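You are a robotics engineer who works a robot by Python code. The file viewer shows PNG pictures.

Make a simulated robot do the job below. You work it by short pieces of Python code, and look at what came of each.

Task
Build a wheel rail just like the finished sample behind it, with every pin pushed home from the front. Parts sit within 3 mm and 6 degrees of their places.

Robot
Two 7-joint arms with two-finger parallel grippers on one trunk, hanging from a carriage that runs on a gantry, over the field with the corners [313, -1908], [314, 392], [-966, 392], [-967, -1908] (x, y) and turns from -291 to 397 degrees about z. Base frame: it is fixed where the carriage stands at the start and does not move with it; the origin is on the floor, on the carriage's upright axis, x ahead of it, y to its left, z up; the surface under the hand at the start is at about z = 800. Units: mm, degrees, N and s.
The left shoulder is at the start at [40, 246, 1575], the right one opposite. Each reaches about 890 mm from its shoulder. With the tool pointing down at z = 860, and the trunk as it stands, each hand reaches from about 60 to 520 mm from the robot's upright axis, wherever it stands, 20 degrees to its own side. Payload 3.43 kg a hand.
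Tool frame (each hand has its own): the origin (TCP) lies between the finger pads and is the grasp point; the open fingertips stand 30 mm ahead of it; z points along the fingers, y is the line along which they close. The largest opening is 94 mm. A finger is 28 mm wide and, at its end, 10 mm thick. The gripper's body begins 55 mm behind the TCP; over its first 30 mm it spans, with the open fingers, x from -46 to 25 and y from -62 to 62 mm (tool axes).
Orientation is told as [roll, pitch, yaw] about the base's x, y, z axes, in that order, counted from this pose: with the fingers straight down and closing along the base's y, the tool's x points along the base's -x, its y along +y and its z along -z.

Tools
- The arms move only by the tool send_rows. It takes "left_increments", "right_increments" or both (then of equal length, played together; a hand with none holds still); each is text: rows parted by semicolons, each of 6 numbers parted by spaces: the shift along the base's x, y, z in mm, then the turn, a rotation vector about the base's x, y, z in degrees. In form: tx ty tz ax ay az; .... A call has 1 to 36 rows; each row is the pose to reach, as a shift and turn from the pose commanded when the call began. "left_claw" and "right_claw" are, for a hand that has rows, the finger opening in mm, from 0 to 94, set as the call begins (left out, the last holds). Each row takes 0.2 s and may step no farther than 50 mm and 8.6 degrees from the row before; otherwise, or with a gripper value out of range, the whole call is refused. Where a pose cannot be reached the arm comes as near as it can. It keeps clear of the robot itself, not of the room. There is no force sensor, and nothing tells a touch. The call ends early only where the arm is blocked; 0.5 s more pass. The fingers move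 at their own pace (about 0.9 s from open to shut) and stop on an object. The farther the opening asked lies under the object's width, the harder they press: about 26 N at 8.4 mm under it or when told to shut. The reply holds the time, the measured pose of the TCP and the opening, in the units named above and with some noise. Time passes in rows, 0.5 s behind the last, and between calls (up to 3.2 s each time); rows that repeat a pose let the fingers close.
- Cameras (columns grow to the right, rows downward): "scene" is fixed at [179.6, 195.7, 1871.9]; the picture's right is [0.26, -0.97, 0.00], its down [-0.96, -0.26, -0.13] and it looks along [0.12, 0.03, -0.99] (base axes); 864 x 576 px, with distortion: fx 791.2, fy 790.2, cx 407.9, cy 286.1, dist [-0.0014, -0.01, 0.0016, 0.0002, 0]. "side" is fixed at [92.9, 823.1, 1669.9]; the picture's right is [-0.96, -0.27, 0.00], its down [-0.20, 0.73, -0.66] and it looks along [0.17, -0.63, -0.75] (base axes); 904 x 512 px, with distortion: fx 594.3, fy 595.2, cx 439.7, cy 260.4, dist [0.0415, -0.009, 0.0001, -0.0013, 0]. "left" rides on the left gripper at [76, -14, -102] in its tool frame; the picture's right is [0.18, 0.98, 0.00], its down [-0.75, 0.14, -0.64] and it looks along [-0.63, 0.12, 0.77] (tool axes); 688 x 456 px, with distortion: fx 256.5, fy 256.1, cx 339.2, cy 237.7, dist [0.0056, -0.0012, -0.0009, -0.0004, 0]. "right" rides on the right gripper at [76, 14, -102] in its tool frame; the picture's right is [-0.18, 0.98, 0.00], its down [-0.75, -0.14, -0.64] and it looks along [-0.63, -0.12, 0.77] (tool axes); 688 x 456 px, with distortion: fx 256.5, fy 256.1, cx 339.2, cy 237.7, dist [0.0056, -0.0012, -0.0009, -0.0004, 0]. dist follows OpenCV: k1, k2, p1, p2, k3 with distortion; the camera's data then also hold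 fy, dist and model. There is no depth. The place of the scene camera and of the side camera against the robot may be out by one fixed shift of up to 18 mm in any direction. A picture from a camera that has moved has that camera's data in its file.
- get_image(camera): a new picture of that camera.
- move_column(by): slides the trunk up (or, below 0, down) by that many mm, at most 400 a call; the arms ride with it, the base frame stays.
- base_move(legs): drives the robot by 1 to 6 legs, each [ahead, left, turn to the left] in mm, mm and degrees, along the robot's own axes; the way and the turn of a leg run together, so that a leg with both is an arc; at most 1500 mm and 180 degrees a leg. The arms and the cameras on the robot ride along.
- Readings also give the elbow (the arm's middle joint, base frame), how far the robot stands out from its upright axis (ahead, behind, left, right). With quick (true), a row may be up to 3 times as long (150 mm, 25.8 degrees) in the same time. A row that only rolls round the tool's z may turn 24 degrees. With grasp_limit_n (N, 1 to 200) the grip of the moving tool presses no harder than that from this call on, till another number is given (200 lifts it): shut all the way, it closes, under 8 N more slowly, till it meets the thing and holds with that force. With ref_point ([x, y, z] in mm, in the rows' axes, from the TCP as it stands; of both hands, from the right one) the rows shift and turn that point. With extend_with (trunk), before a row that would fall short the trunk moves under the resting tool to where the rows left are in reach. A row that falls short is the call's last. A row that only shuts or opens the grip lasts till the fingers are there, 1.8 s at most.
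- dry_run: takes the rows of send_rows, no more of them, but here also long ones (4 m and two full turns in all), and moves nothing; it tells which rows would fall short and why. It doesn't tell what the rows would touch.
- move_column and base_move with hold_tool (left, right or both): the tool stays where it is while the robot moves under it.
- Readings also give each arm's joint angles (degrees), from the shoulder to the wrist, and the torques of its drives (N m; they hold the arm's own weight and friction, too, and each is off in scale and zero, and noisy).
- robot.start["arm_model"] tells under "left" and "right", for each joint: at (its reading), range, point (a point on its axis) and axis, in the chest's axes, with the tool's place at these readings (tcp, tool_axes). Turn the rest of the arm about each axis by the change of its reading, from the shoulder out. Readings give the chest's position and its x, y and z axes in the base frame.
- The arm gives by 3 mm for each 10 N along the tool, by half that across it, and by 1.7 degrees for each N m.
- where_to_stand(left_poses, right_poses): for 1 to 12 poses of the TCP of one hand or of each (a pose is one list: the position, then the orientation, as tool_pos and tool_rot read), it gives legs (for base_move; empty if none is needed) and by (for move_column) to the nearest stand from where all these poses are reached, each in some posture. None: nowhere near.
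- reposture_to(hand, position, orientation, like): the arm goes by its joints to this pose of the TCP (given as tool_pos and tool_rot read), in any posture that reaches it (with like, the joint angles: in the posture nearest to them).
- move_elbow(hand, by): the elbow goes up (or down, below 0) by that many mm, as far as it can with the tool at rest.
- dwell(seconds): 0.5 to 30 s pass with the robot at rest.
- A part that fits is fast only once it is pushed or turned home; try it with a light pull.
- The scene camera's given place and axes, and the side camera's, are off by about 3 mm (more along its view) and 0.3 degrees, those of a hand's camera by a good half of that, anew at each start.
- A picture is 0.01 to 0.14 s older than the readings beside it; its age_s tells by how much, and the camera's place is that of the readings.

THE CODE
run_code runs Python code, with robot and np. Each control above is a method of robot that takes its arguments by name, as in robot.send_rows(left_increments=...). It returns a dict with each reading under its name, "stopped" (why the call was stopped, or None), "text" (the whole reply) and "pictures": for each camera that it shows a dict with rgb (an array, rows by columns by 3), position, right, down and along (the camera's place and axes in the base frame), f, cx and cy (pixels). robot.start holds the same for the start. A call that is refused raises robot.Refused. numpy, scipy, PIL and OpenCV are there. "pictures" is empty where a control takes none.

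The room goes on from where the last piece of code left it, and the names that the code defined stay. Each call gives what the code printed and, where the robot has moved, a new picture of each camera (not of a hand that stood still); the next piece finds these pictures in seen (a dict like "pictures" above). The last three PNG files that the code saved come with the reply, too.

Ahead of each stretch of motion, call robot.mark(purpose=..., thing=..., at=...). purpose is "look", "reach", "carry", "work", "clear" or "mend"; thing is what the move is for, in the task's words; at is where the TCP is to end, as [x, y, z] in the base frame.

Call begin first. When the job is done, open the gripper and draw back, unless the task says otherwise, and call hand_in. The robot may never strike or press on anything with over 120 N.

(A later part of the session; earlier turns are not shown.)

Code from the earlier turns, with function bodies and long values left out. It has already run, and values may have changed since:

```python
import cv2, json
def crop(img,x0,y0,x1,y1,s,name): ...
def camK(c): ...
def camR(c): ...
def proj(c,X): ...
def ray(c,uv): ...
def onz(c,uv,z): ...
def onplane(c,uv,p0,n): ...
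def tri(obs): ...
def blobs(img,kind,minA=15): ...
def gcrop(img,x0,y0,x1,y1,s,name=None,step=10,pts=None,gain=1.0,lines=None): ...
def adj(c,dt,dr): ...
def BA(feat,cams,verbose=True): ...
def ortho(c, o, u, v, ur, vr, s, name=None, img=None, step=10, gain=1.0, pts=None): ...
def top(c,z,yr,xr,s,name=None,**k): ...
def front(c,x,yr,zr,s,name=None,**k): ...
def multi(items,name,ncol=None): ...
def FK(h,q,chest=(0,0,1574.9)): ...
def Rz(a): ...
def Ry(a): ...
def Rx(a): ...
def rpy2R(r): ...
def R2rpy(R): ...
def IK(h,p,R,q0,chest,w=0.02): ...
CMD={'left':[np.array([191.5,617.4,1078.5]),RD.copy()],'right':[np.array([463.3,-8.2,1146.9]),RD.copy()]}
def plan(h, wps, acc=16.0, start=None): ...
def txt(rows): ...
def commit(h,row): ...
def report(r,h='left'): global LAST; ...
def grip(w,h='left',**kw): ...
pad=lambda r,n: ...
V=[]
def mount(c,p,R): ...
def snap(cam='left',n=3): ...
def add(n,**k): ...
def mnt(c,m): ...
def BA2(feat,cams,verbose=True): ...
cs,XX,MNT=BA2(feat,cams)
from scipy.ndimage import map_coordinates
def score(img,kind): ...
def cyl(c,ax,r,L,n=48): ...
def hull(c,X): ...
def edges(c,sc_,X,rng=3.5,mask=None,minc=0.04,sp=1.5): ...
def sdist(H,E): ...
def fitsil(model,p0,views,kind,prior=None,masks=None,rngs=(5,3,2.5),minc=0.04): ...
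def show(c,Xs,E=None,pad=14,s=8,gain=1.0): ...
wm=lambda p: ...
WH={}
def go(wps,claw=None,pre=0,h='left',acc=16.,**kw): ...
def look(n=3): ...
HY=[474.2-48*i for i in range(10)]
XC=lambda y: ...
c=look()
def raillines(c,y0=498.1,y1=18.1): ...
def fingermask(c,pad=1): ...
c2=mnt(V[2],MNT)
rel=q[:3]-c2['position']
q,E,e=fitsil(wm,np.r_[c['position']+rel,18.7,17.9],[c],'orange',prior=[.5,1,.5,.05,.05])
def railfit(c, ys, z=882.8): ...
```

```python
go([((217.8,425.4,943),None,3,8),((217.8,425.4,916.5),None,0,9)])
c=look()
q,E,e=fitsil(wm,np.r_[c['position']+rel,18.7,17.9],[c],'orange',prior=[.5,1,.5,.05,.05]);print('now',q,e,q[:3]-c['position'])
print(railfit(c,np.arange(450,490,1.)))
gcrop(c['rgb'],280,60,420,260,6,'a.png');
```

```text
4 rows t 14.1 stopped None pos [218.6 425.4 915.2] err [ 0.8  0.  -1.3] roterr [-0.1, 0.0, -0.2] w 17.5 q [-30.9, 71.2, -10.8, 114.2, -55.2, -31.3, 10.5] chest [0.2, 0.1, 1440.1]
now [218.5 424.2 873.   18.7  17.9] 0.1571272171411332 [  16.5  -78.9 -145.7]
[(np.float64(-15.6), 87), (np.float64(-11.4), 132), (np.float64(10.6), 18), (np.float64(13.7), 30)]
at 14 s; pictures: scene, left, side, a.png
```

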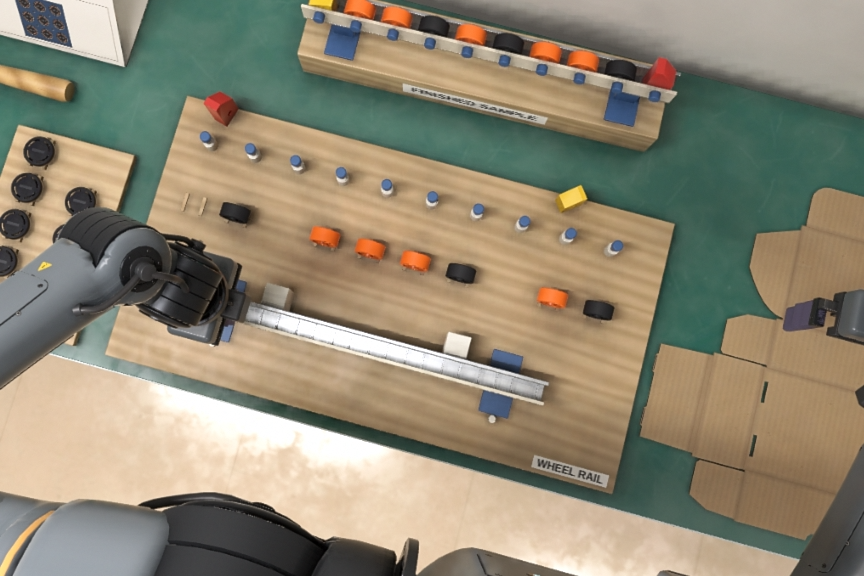

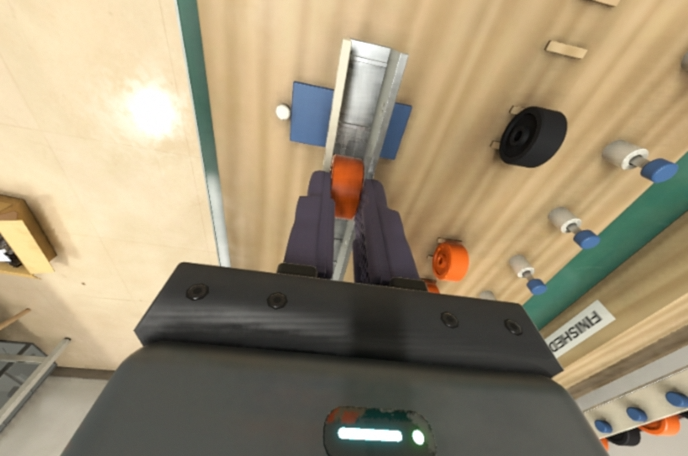

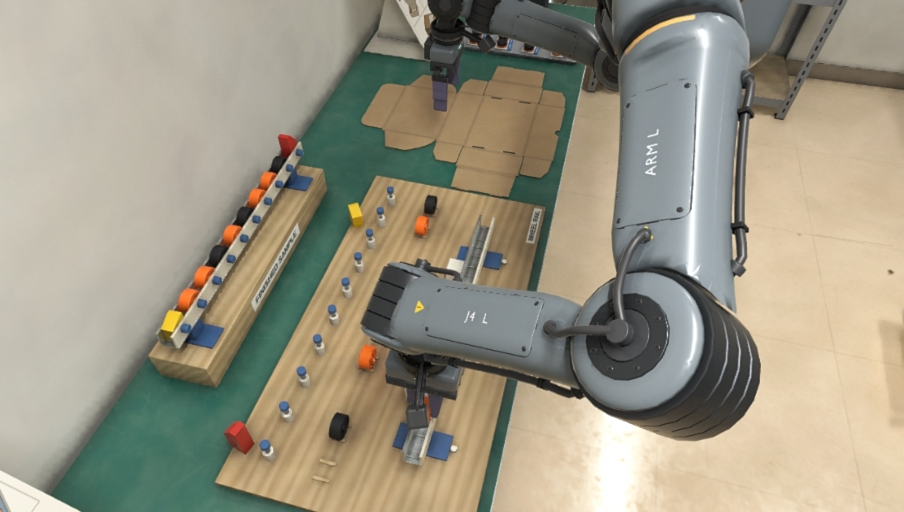

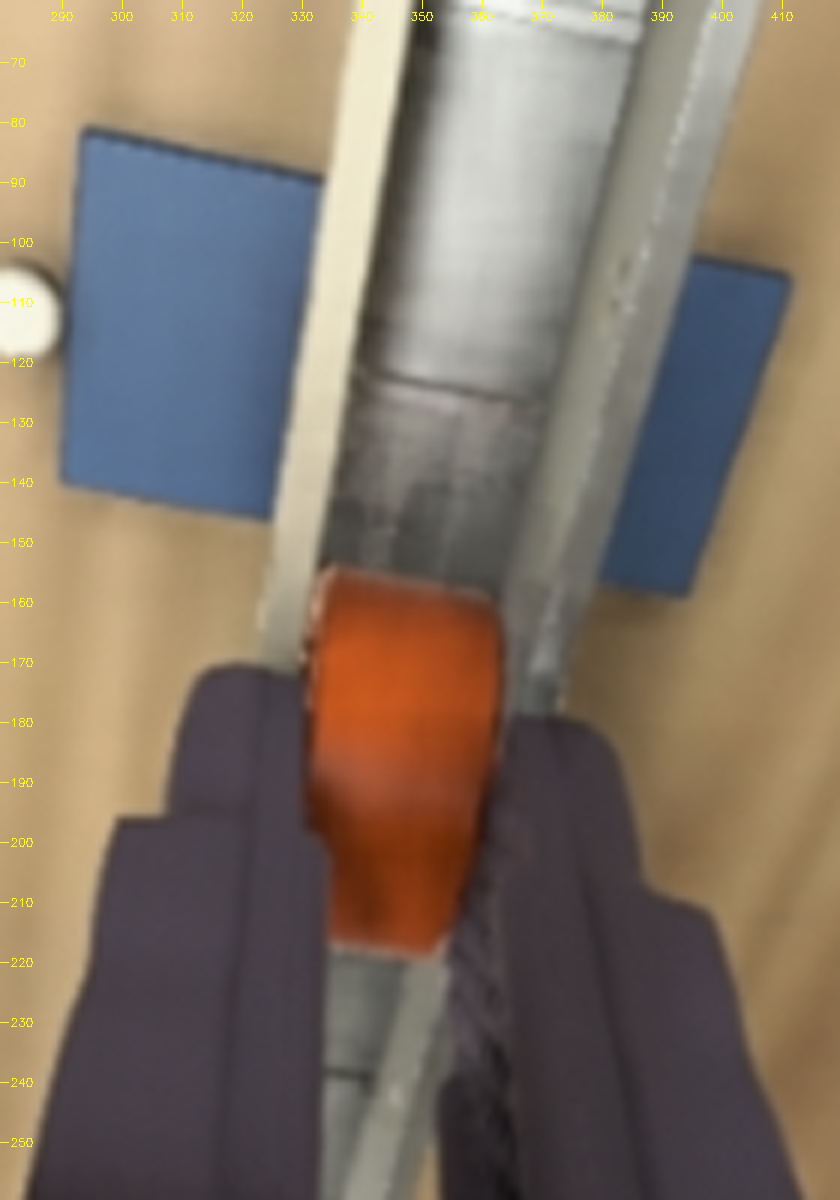

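```python
robot.mark(purpose='clear',thing='orange wheel',at=[217.8,425.4,916.5])
cb=c
grip(32)
c=look()
q,E,e=fitsil(wm,np.r_[c['position']+rel,18.7,17.9],[c],'orange',prior=[.5,1,.5,.05,.05]);print('now',q,e,q[:3]-c['position'])
multi([gcrop(cb['rgb'],300,135,390,245,8),gcrop(c['rgb'],300,135,390,245,8)],'a.png')
```

```text
t 14.9 stopped None pos [218.7 425.3 915. ] err [ 0.9 -0.1 -1.5] roterr [-0.1, 0.0, -0.2] w 31.6 q [-30.9, 71.2, -10.9, 114.2, -55.2, -31.3, 10.5] chest [0.2, 0.1, 1440.0]
now [218.7 424.9 872.3  18.7  17.6] 0.2484453293892983 [  16.7  -78.2 -146.2]
at 15 s; pictures: scene, left, side, a.png
```

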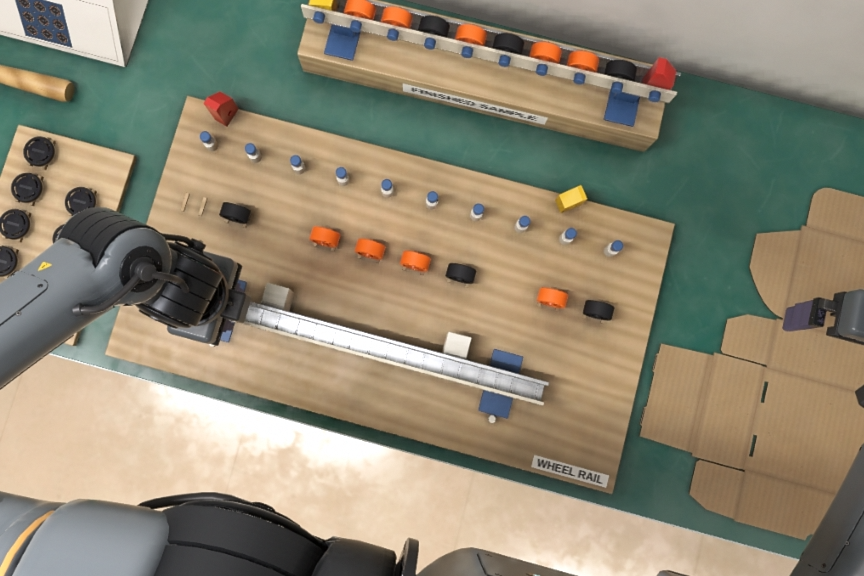

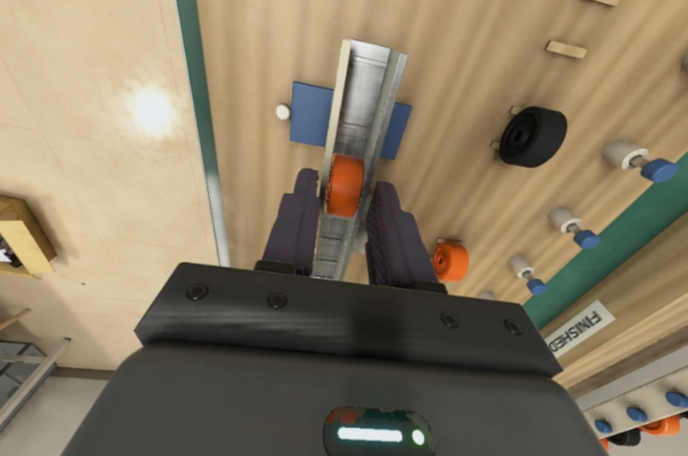

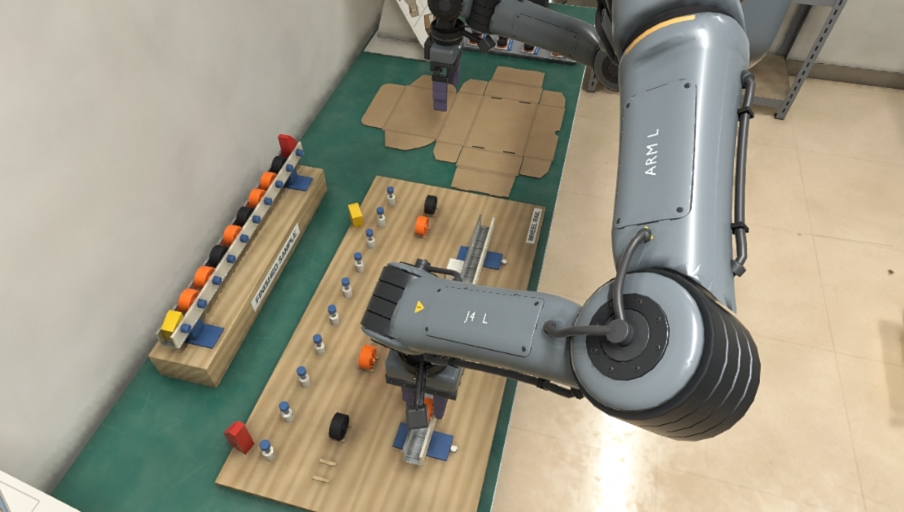

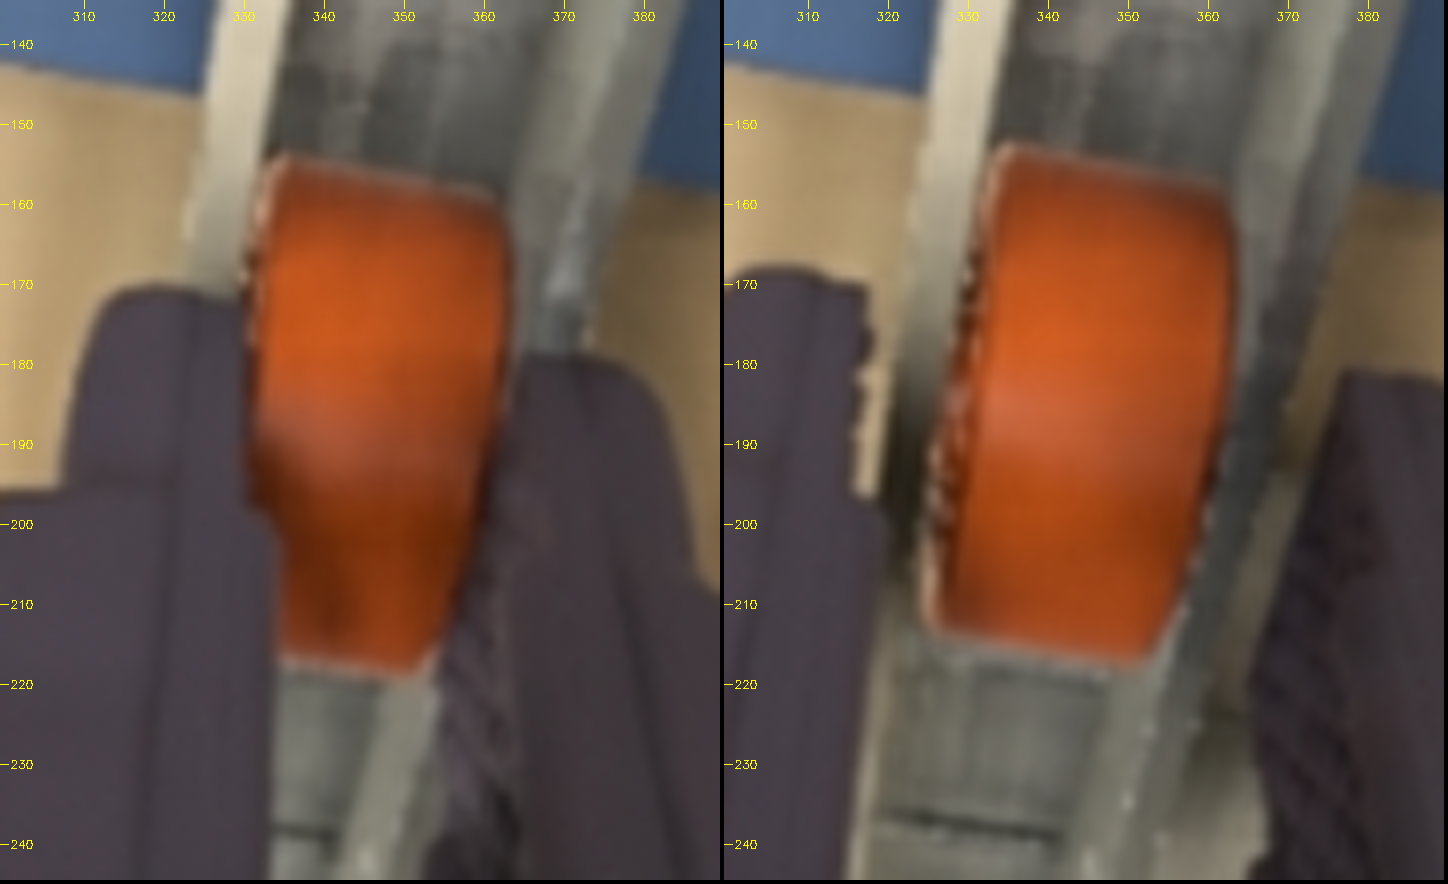

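```python
KIND={0:'orange',1:'black',2:'orange',3:'orange',4:'orange',5:'black',6:'orange',7:'black'}
def pick_wheel(i):
    global rel
    w=WH[i]; p=CMD['left'][0]; tgt=np.array([w[0]-0.8,w[1]+0.1,877.])
    robot.mark(purpose='reach',thing=KIND[i]+' wheel',at=tgt.tolist())
    go([((p[0],p[1],948),None,16,30),((tgt[0],tgt[1],935),None,40,45),((tgt[0],tgt[1],893),None,5,30),(tgt,None,0,14)])
    c=look()
    q,E,e=fitsil(wm,[w[0],w[1],836.8,18.7,17.9],[c],KIND[i],prior=[5,5,.3,.1,.1]); rel=q[:3]-c['position']
    print('wheel',q,round(e,2),'rel',rel); im=show(c,[wm(q)],s=5)
    assert abs(rel[0]-16.4)<2.5 and abs(rel[1]+77.9)<2.5
    r=grip(0); assert 16.5<r['left_width']<19.5
    return im
def hover_wheel(i,st):
    p=CMD['left'][0]; x=XC(HY[st])-1.4; y=HY[st]-0.5-(rel[1]+77.9)
    robot.mark(purpose='carry',thing=KIND[i]+' wheel',at=[x,y,916])
    go([((p[0],p[1],962),None,45,40),((x,y,962),None,15,45),((x,y,946),None,0,15)])
    c=look(); rf=railfit(c,np.arange(HY[st]+16,HY[st]+50,1.)); 
    ch=XC(y)+(rf[0][0]+14.6+rf[1][0]+10.6)/2; dx=ch-(c['position'][0]+16.45)
    print('rail',[(float(a),b) for a,b in rf],'dx',round(dx,2),'wheel y by cam',c['position'][1]+rel[1],'by reading',LAST['left_tool_pos'][1]+rel[1]+77.9,'hole',HY[st])
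    return dx,gcrop(c['rgb'],290,80,410,240,5,lines=raillines(c))
def set_wheel(i,st,dx):
    p=CMD['left'][0]; er=np.array(LAST['left_tool_pos'])-p
    dy=HY[st]-0.2-(LAST['left_tool_pos'][1]+rel[1]+77.9)
    t=np.array([p[0]+dx,p[1]+0.8*dy,914.9-er[2]])
    go([((t[0],t[1],943),None,3,8),(t,None,0,9)])
    c0=look()
    assert abs(LAST['left_tool_pos'][2]-914.9)<1.5
    robot.mark(purpose='clear',thing=KIND[i]+' wheel',at=t.tolist())
    grip(32); c=look()
    return [gcrop(k['rgb'],300,135,390,245,6) for k in(c0,c)]
im=pick_wheel(1); dx,im2=hover_wheel(1,3); multi([im,im2],'a.png')
```

```text
11 rows t 17.5 stopped None pos [343.  465.8 877.1] err [-0.5 -0.3  0.1] roterr [-0.1, 0.0, -0.2] w 31.6 q [3.7, 57.5, -25.4, 85.2, -66.3, -30.5, -2.9] chest [-0.8, 0.3, 1439.8]
wheel [343.8 466.8 836.8  18.7  17.6] 0.14 rel [  16.9  -77.7 -143.5]
t 18.7 stopped None pos [343.3 465.3 877.3] err [-0.2 -0.8  0.3] roterr [0.0, 0.0, -0.2] w 17.6 q [3.8, 57.4, -25.4, 85.2, -66.3, -30.7, -2.9] chest [-0.8, 0.3, 1439.8]
11 rows t 21.3 stopped None pos [217.9 330.2 946.3] err [0.2 0.7 0.3] roterr [0.0, 0.0, -0.2] w 17.6 q [-6.7, 67.8, -33.7, 125.4, -68.3, -41.1, 32.7] chest [0.9, -1.1, 1441.7]
rail [(-16.2, 47), (-12.1, 94), (12.6, 30), (13.0, 40)] dx 0.7 wheel y by cam 329.7838035592099 by reading 330.40332231065156 hole 330.2
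at 21 s; pictures: scene, left, side, a.png
```

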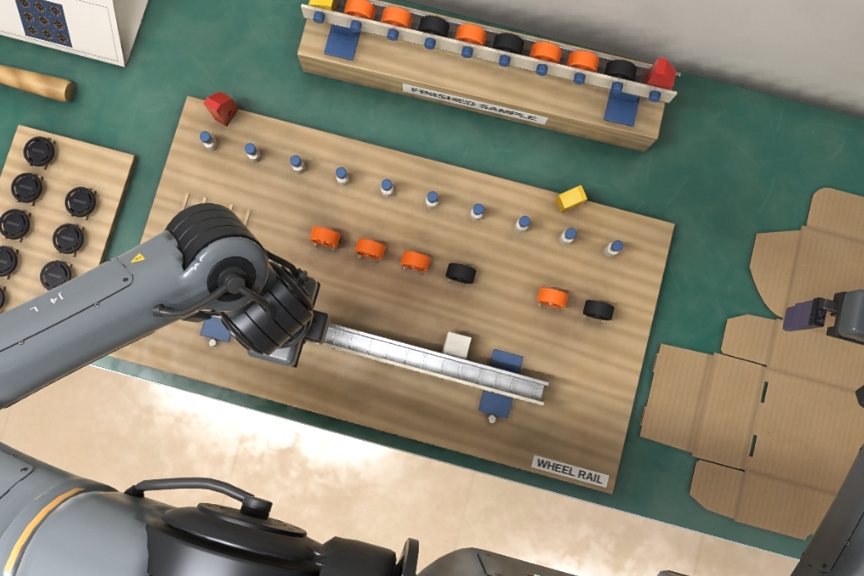

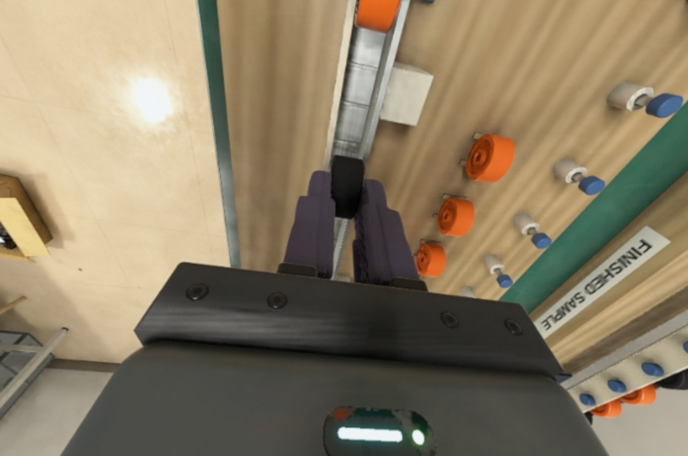

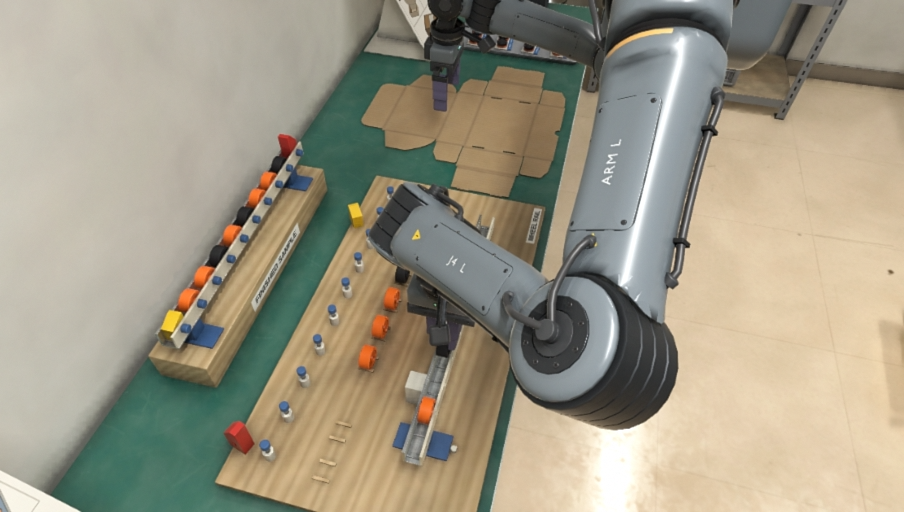

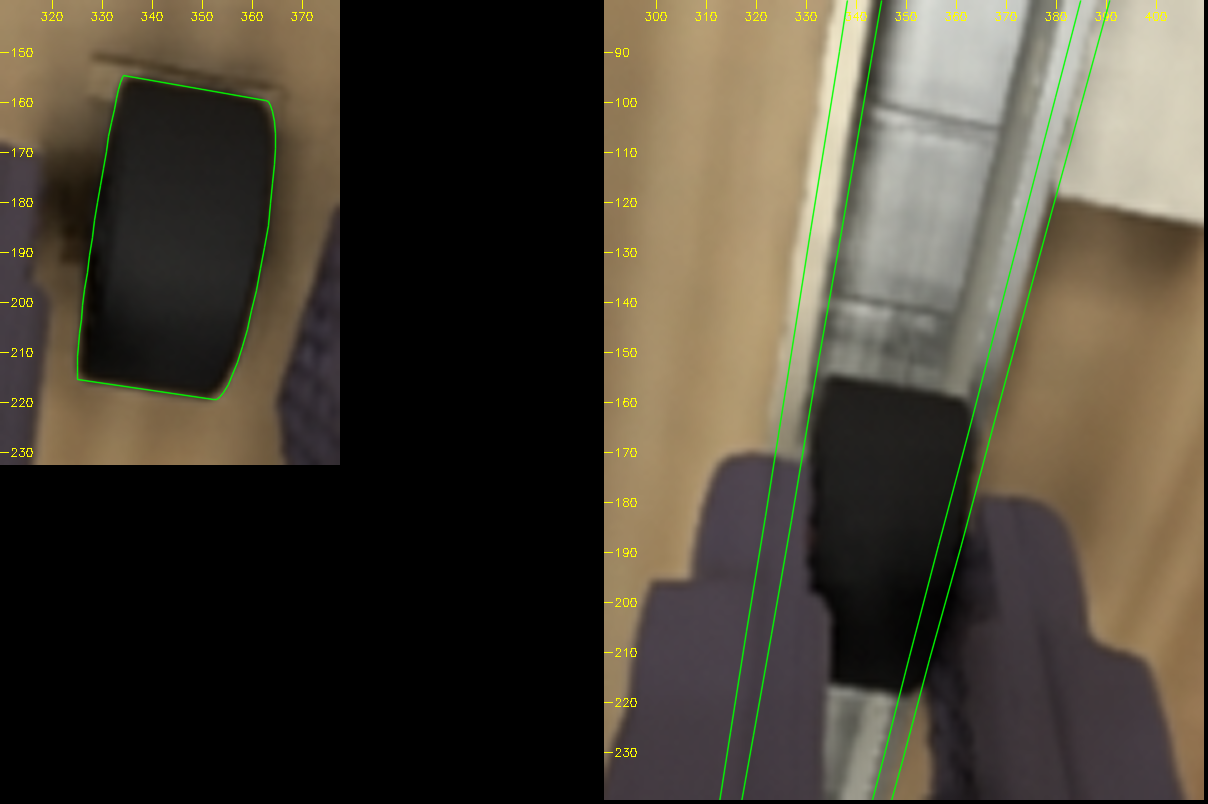

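```python
def railfit(c,ys,z=882.8):
    xs=np.arange(-22,22.01,.1); g=c['rgb'].astype(float)
    P=np.array([[(XC(y)+x,y,z) for x in xs] for y in ys]); uv=proj(c,P.reshape(-1,3))
    pr=np.stack([map_coordinates(g[...,k],[uv[:,1],uv[:,0]],order=1).reshape(len(ys),-1).mean(0) for k in range(3)],1)
    d=(pr[6:]-pr[:-6]).sum(1); x=xs[3:-3]
    ss=np.arange(-3.5,3.5,.1); v=[np.interp(-14.6+s,x,d)-np.interp(-10.6+s,x,d) for s in ss]; s=ss[int(np.argmax(v))]
    out=[]
    for e0,sg in((-14.6,1),(-10.6,-1)):
        m=np.abs(x-e0-s)<1; k=np.argmax(sg*d*m); out.append((round(x[k],1),int(d[k])))
    return out
a=set_wheel(1,3,dx)
im=pick_wheel(2); dx,im2=hover_wheel(2,2); multi(a+[im2],'a.png')
```

```text
4 rows t 22.4 stopped None pos [219.1 329.6 914.6] err [0.7 0.4 0. ] roterr [0.0, 0.0, -0.2] w 17.6 q [-7.8, 64.9, -35.4, 120.1, -62.9, -42.8, 25.7] chest [0.9, -1.1, 1441.8]
t 23.2 stopped None pos [218.4 329.7 914.4] err [-0.   0.5 -0.2] roterr [0.0, 0.0, -0.2] w 31.5 q [-7.9, 64.8, -35.4, 119.9, -62.6, -42.8, 25.4] chest [0.9, -1.1, 1441.7]
11 rows t 25.9 stopped None pos [343.3 341.9 877.5] err [-0.1 -0.4  0.5] roterr [0.0, 0.1, -0.2] w 31.5 q [17.5, 54.5, -48.4, 95.8, -66.5, -36.1, 18.5] chest [-1.8, -0.3, 1439.8]
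wheel [341.5 342.8 836.8  18.7  17.6] 0.18 rel [  17.3  -78.2 -144. ]
t 27.0 stopped None pos [343.3 341.5 877.5] err [-0.1 -0.8  0.5] roterr [0.0, 0.0, -0.2] w 17.5 q [17.5, 54.5, -48.4, 95.9, -66.5, -36.2, 18.5] chest [-1.8, -0.3, 1439.8]
9 rows t 29.3 stopped None pos [218.5 378.8 946.7] err [0.7 0.8 0.7] roterr [0.0, 0.1, -0.2] w 17.5 q [9.2, 81.1, -56.2, 123.7, -52.6, -31.8, 27.8] chest [1.0, 0.6, 1439.9]
rail [(-15.7, 60), (-11.7, -115)] dx -0.78 wheel y by cam 377.86565347688713 by reading 378.48307162151184 hole 378.2
at 29 s; pictures: scene, left, side, a.png
```

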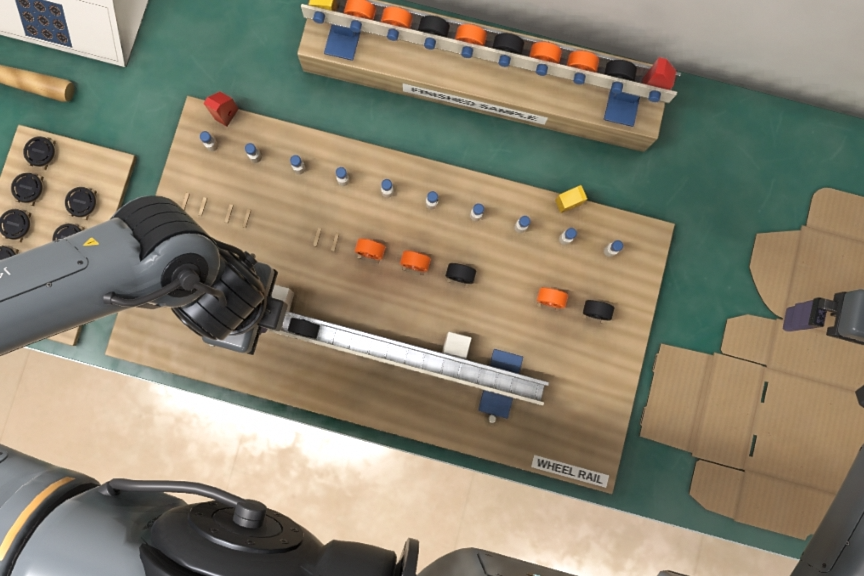

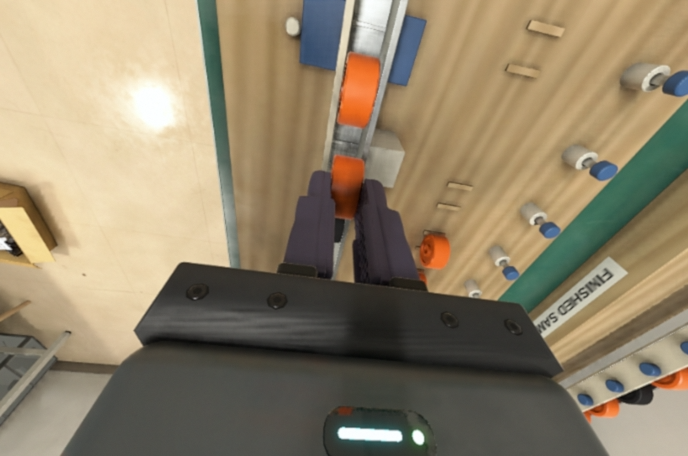

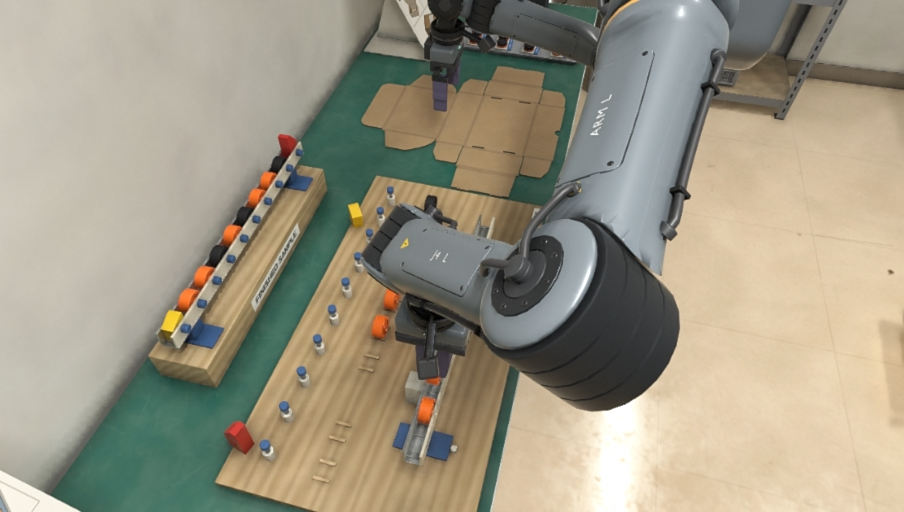

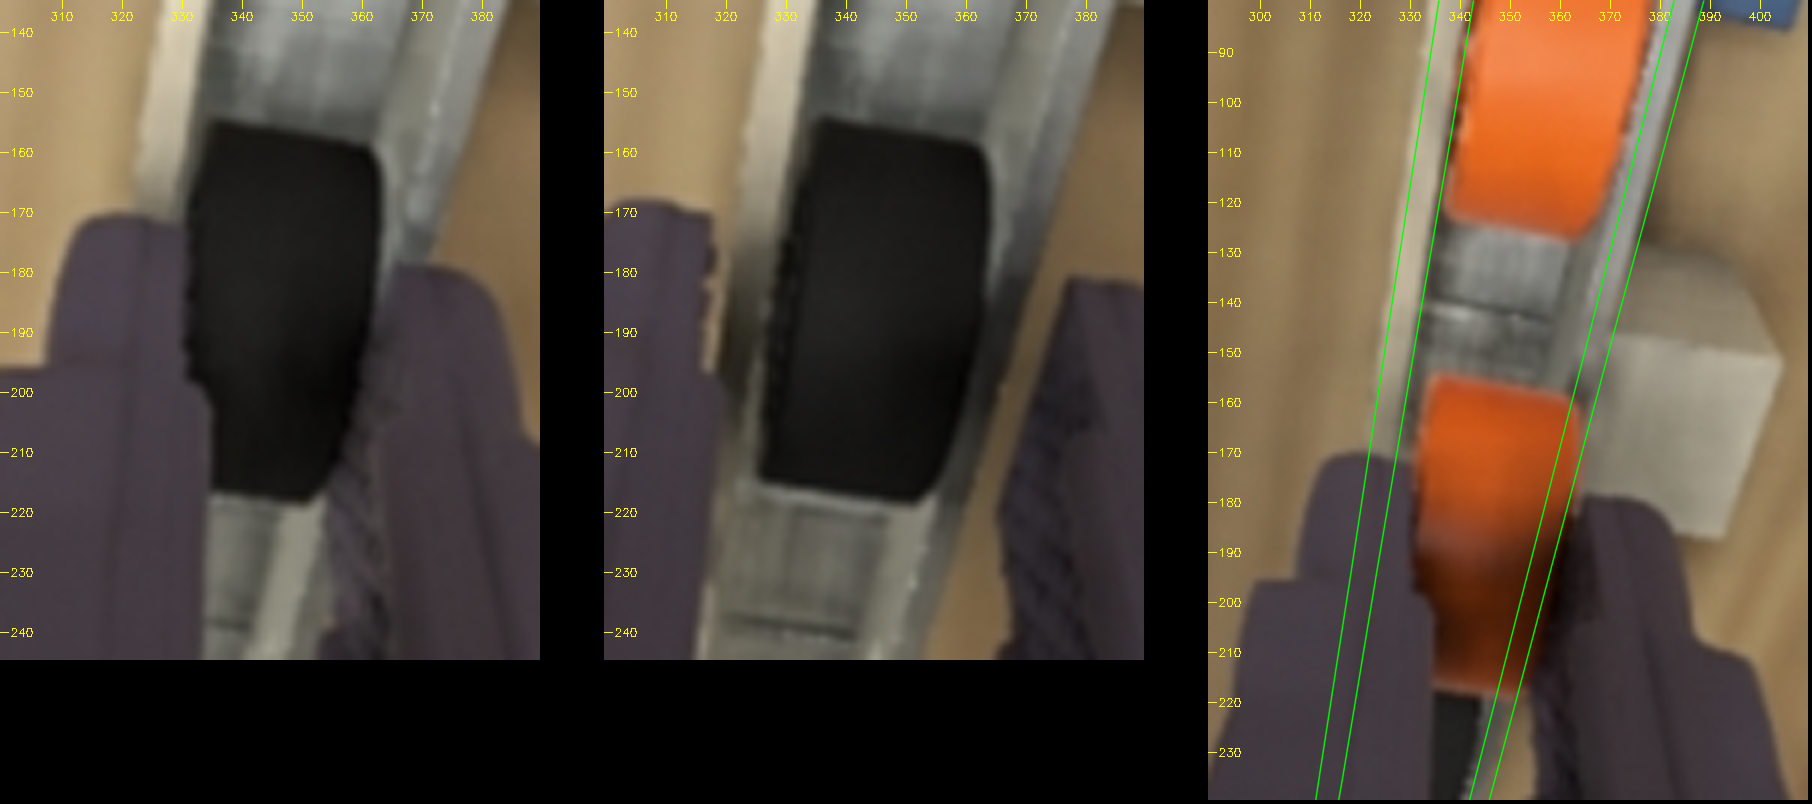

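```python
a=set_wheel(2,2,dx)
im=pick_wheel(3); dx,im2=hover_wheel(3,4); assert abs(dx)<2.2
b=set_wheel(3,4,dx)
im=pick_wheel(5); dx,im3=hover_wheel(5,5)
multi([a[1],b[1],im3],'a.png')
```

```text
5 rows t 30.7 stopped None pos [216.9 379.8 915.9] err [-0.1  2.2  1.7] roterr [0.0, 0.0, -0.2] w 17.5 q [7.4, 77.6, -57.7, 118.7, -48.5, -33.2, 23.1] chest [1.2, 0.6, 1439.9]
t 31.6 stopped None pos [216.3 379.  913.9] err [-0.7  1.4 -0.3] roterr [0.0, 0.0, -0.2] w 31.6 q [7.3, 77.6, -57.8, 118.6, -48.2, -33.3, 22.9] chest [1.0, 0.6, 1439.9]
11 rows t 34.2 stopped None pos [343.5 281.7 877. ] err [0.3 1.4 0. ] roterr [0.1, -0.0, -0.2] w 31.6 q [28.5, 50.7, -64.0, 97.9, -66.3, -37.4, 30.0] chest [1.0, 0.6, 1439.9]
wheel [343.6 281.2 836.8  18.7  17.5] 0.19 rel [  17.   -78.8 -143.8]
t 35.5 stopped None pos [342.6 280.8 878.1] err [-0.6  0.5  1.1] roterr [0.0, 0.0, -0.2] w 17.6 q [28.6, 50.7, -64.0, 97.9, -66.3, -37.4, 30.0] chest [1.0, 0.6, 1439.9]
9 rows t 37.8 stopped None pos [217.5 283.1 947.4] err [-0.1  0.5  1.4] roterr [0.0, 0.0, -0.1] w 17.6 q [31.2, 67.0, -77.9, 127.6, -64.6, -41.9, 48.1] chest [-0.4, -0.2, 1439.6]
rail [(-15.7, 71), (-10.8, -35)] dx 0.91 wheel y by cam 281.2780087056154 by reading 282.1901783647311 hole 282.2
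5 rows t 39.0 stopped None pos [219.6 282.4 915.4] err [ 1.1 -0.1  1.9] roterr [0.0, 0.0, -0.2] w 17.6 q [28.6, 65.2, -78.9, 122.3, -58.1, -42.8, 41.5] chest [-0.3, -0.0, 1439.8]
t 40.0 stopped None pos [218.3 282.5 913.1] err [-0.2  0.  -0.4] roterr [0.0, 0.0, -0.2] w 32.5 q [28.5, 65.2, -79.0, 122.1, -57.9, -42.8, 41.3] chest [-0.4, -0.2, 1439.6]
12 rows t 42.9 stopped None pos [342.7 157.4 878.2] err [0.1 1.2 1.2] roterr [0.0, 0.0, -0.2] w 32.5 q [50.9, 35.1, -94.5, 96.8, -64.3, -34.2, 54.8] chest [-0.4, -0.2, 1439.8]
wheel [343.1 158.1 836.8  19.5  17.3] 0.15 rel [  16.9  -76.7 -143.9]
t 44.0 stopped None pos [341.4 157.7 879.6] err [-1.2  1.5  2.6] roterr [0.0, 0.0, -0.2] w 17.3 q [50.9, 35.2, -94.4, 96.9, -64.5, -34.1, 54.9] chest [-0.4, -0.1, 1439.8]
10 rows t 46.5 stopped None pos [216.1 231.4 947. ] err [-1.5 -1.1  1. ] roterr [0.0, 0.0, -0.2] w 17.9 q [53.8, 56.0, -104.0, 128.1, -64.0, -42.3, 64.3] chest [-1.0, 0.6, 1439.7]
rail [(-17.8, 67), (-13.3, -114)] dx 1.53 wheel y by cam 233.1538616686963 by reading 232.56152878367195 hole 234.2
at 46 s; pictures: scene, left, side, a.png
```

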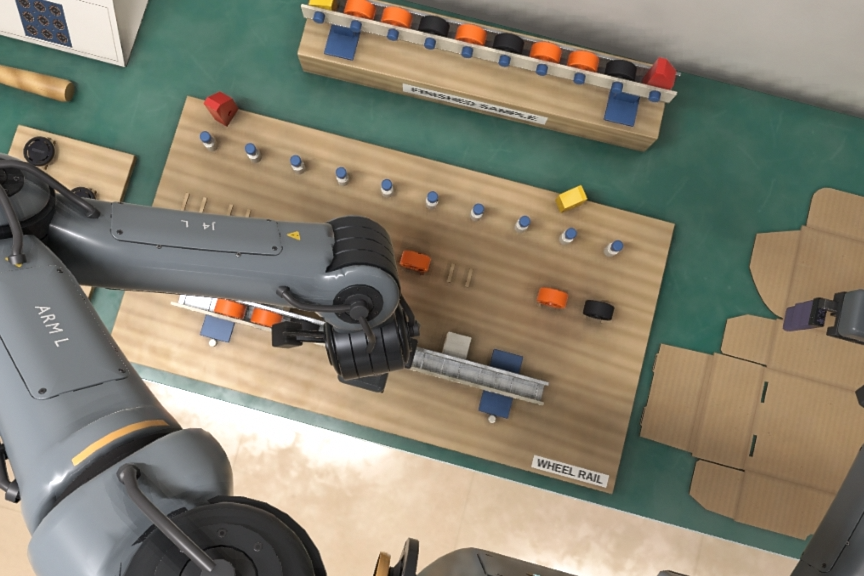

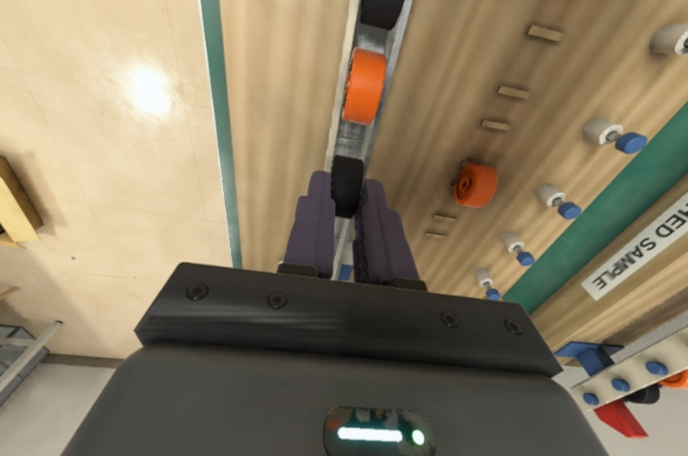

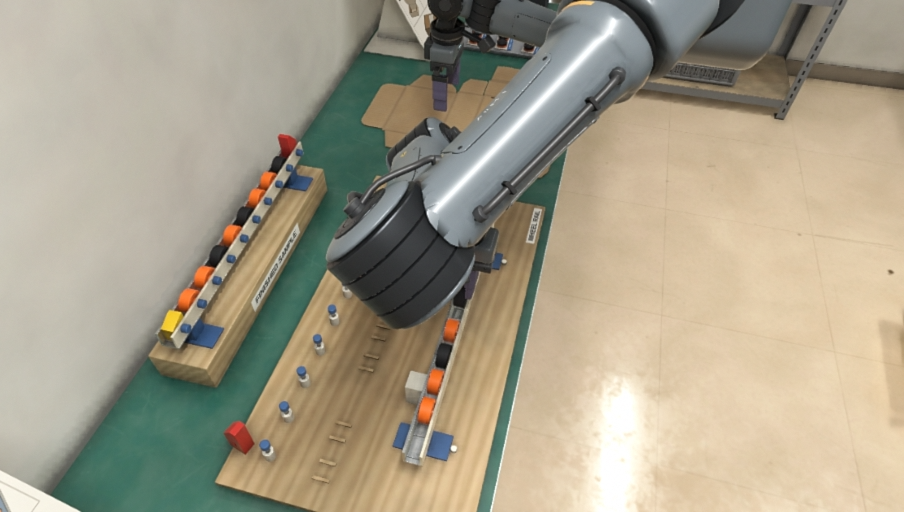

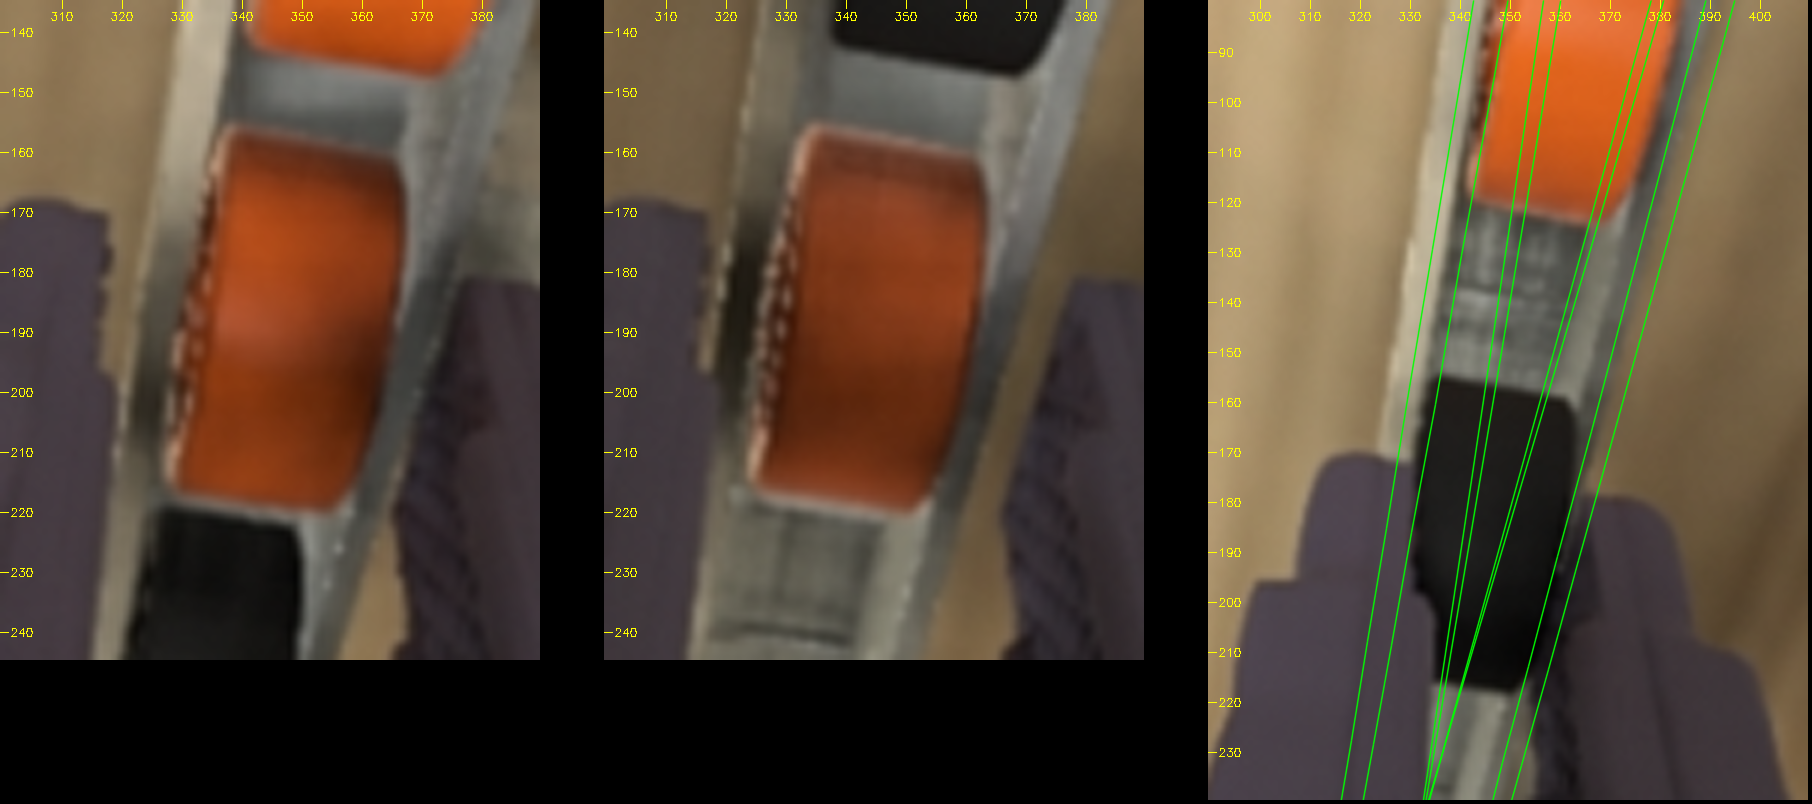

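```python
def set_wheel(i,st,dx):
    p=CMD['left'][0]; er=np.array(LAST['left_tool_pos'])-p
    dy=HY[st]-0.2-(LAST['left_tool_pos'][1]+rel[1]+77.9)
    t=np.array([p[0]+0.8*dx,p[1]+0.7*dy,915.1-0.4*er[2]])
    go([((t[0],t[1],943),None,3,8),(t,None,0,9)])
    c0=look()
    assert abs(LAST['left_tool_pos'][2]-915.2)<2.5
    robot.mark(purpose='clear',thing=KIND[i]+' wheel',at=t.tolist())
    grip(32); c=look()
    return [gcrop(k['rgb'],300,135,390,245,6) for k in(c0,c)]
def raillines(c,y0=498.1,y1=18.1):
    y0=min(y0,c['position'][1]+40); y1=max(y1,c['position'][1]-200)
    return [proj(c,[(XC(y)+dx,y,882.8) for y in np.linspace(y0,y1,25)]) for dx in(-14.6,-10.6,10.6,14.6)]
a=set_wheel(5,5,dx)
im=pick_wheel(4); dx,im2=hover_wheel(4,6)
multi(a+[im2],'a.png')
```

```text
4 rows t 47.6 stopped None pos [218.6 232.5 916.6] err [-0.2 -1.   1.9] roterr [-0.3, 0.2, -0.4] w 17.6 q [50.8, 55.3, -104.5, 122.8, -57.7, -42.6, 57.3] chest [-1.0, 0.8, 1439.9]
t 48.4 stopped None pos [218.2 232.4 915.6] err [-0.6 -1.1  0.9] roterr [-0.2, -0.2, 0.2] w 32.7 q [50.4, 55.3, -104.6, 122.6, -56.8, -43.2, 57.1] chest [-1.0, 0.7, 1439.6]
11 rows t 51.0 stopped None pos [343.7 218.5 875.6] err [ 0.7  0.3 -1.4] roterr [-0.1, -0.2, 0.2] w 32.7 q [54.4, 43.7, -100.0, 99.5, -57.6, -30.4, 49.4] chest [0.1, 0.1, 1439.2]
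wheel [344.  219.8 836.8  18.6  17.4] 0.13 rel [  17.3  -77.  -143.1]
t 52.2 stopped None pos [344.5 217.7 877.9] err [ 1.5 -0.5  0.9] roterr [-0.1, -0.2, 0.2] w 17.6 q [54.4, 43.5, -99.9, 99.5, -57.7, -30.4, 49.5] chest [0.1, 0.1, 1439.2]
9 rows t 54.5 stopped None pos [216.7 185.5 947.3] err [-0.8  0.7  1.3] roterr [-0.1, -0.2, 0.2] w 17.6 q [56.7, 45.3, -106.8, 126.9, -69.1, -42.8, 77.2] chest [0.1, 0.1, 1438.7]
rail [(-15.9, 69), (-11.3, -132)] dx 2.11 wheel y by cam 185.36735789202015 by reading 186.39767809844798 hole 186.2
at 54 s; pictures: scene, left, side, a.png
```

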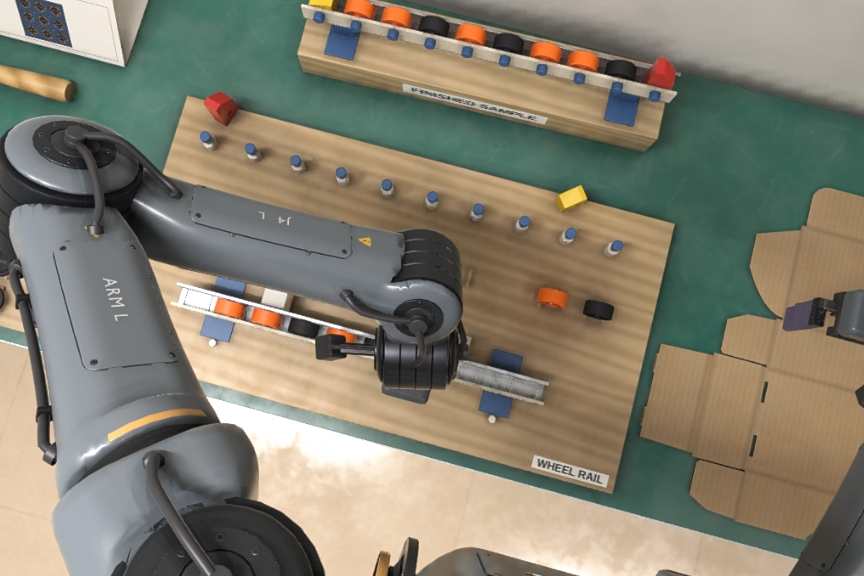

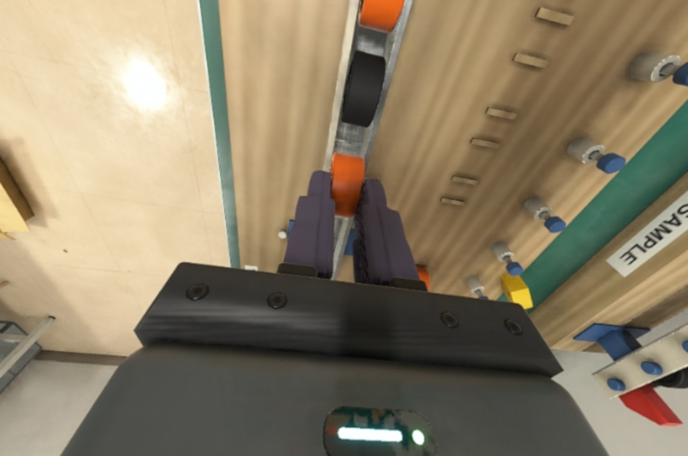

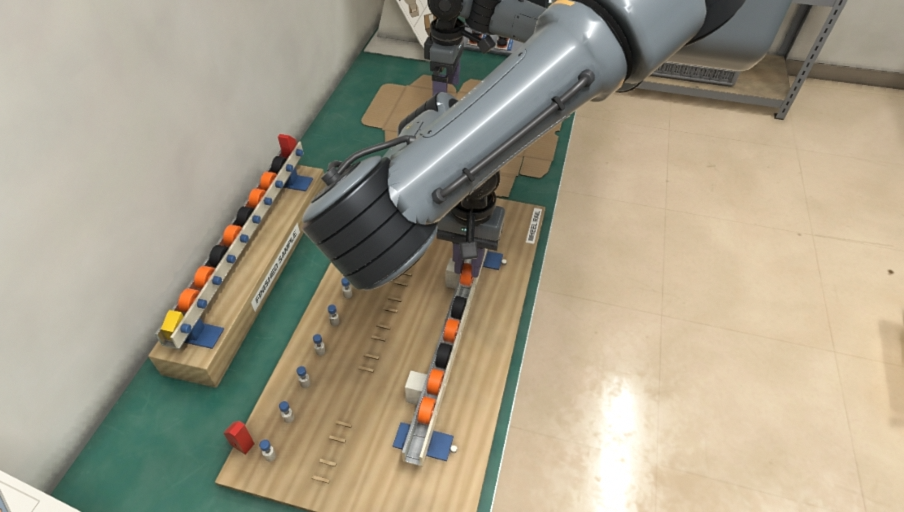

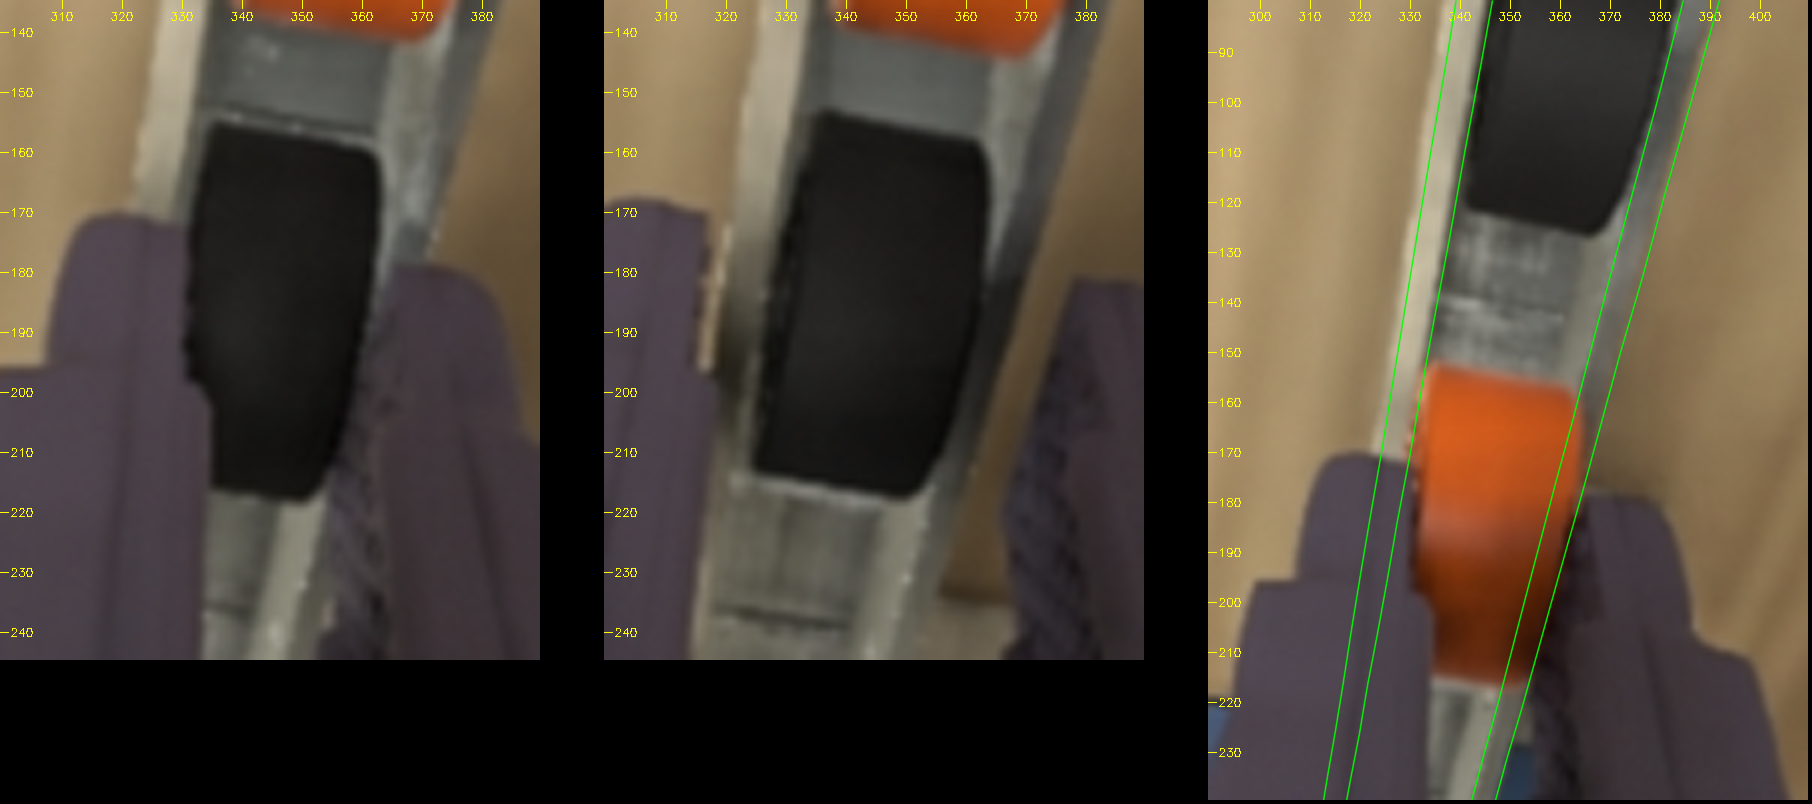

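```python
a=set_wheel(4,6,dx)
im=pick_wheel(6); dx,im2=hover_wheel(6,7)
multi(a+[im2],'a.png')
```

```text
4 rows t 55.7 stopped None pos [219.2 184.7 913.9] err [ 0.   0.2 -0.7] roterr [-0.1, -0.2, 0.2] w 17.6 q [53.4, 44.9, -107.4, 121.2, -62.6, -44.1, 69.6] chest [0.1, 0.1, 1438.7]
t 56.4 stopped None pos [219.2 184.8 913.9] err [ 0.   0.3 -0.7] roterr [-0.1, -0.2, 0.2] w 31.6 q [53.4, 44.9, -107.4, 121.2, -62.6, -44.1, 69.6] chest [0.1, 0.1, 1438.7]
12 rows t 59.2 stopped None pos [342.3  32.6 879.2] err [-0.1  0.3  2.2] roterr [-0.1, -0.2, 0.2] w 31.6 q [60.0, 13.3, -107.5, 87.2, -63.4, -28.0, 72.1] chest [0.1, 0.1, 1439.6]
wheel [343.6  31.3 836.8  18.7  17.6] 0.23 rel [  19.4  -77.9 -145.7]
Traceback (most recent call last):
  File "code27", line 3, in <module>
    im=pick_wheel(6); dx,im2=hover_wheel(6,7)
  File "code23", line 11, in pick_wheel
    assert abs(rel[0]-16.4)<2.5 and abs(rel[1]+77.9)<2.5
           ^^^^^^^^^^^^^^^^^^^^^^^^^^^^^^^^^^^^^^^^^^^^^
AssertionError
at 59 s; pictures: scene, left, side
```

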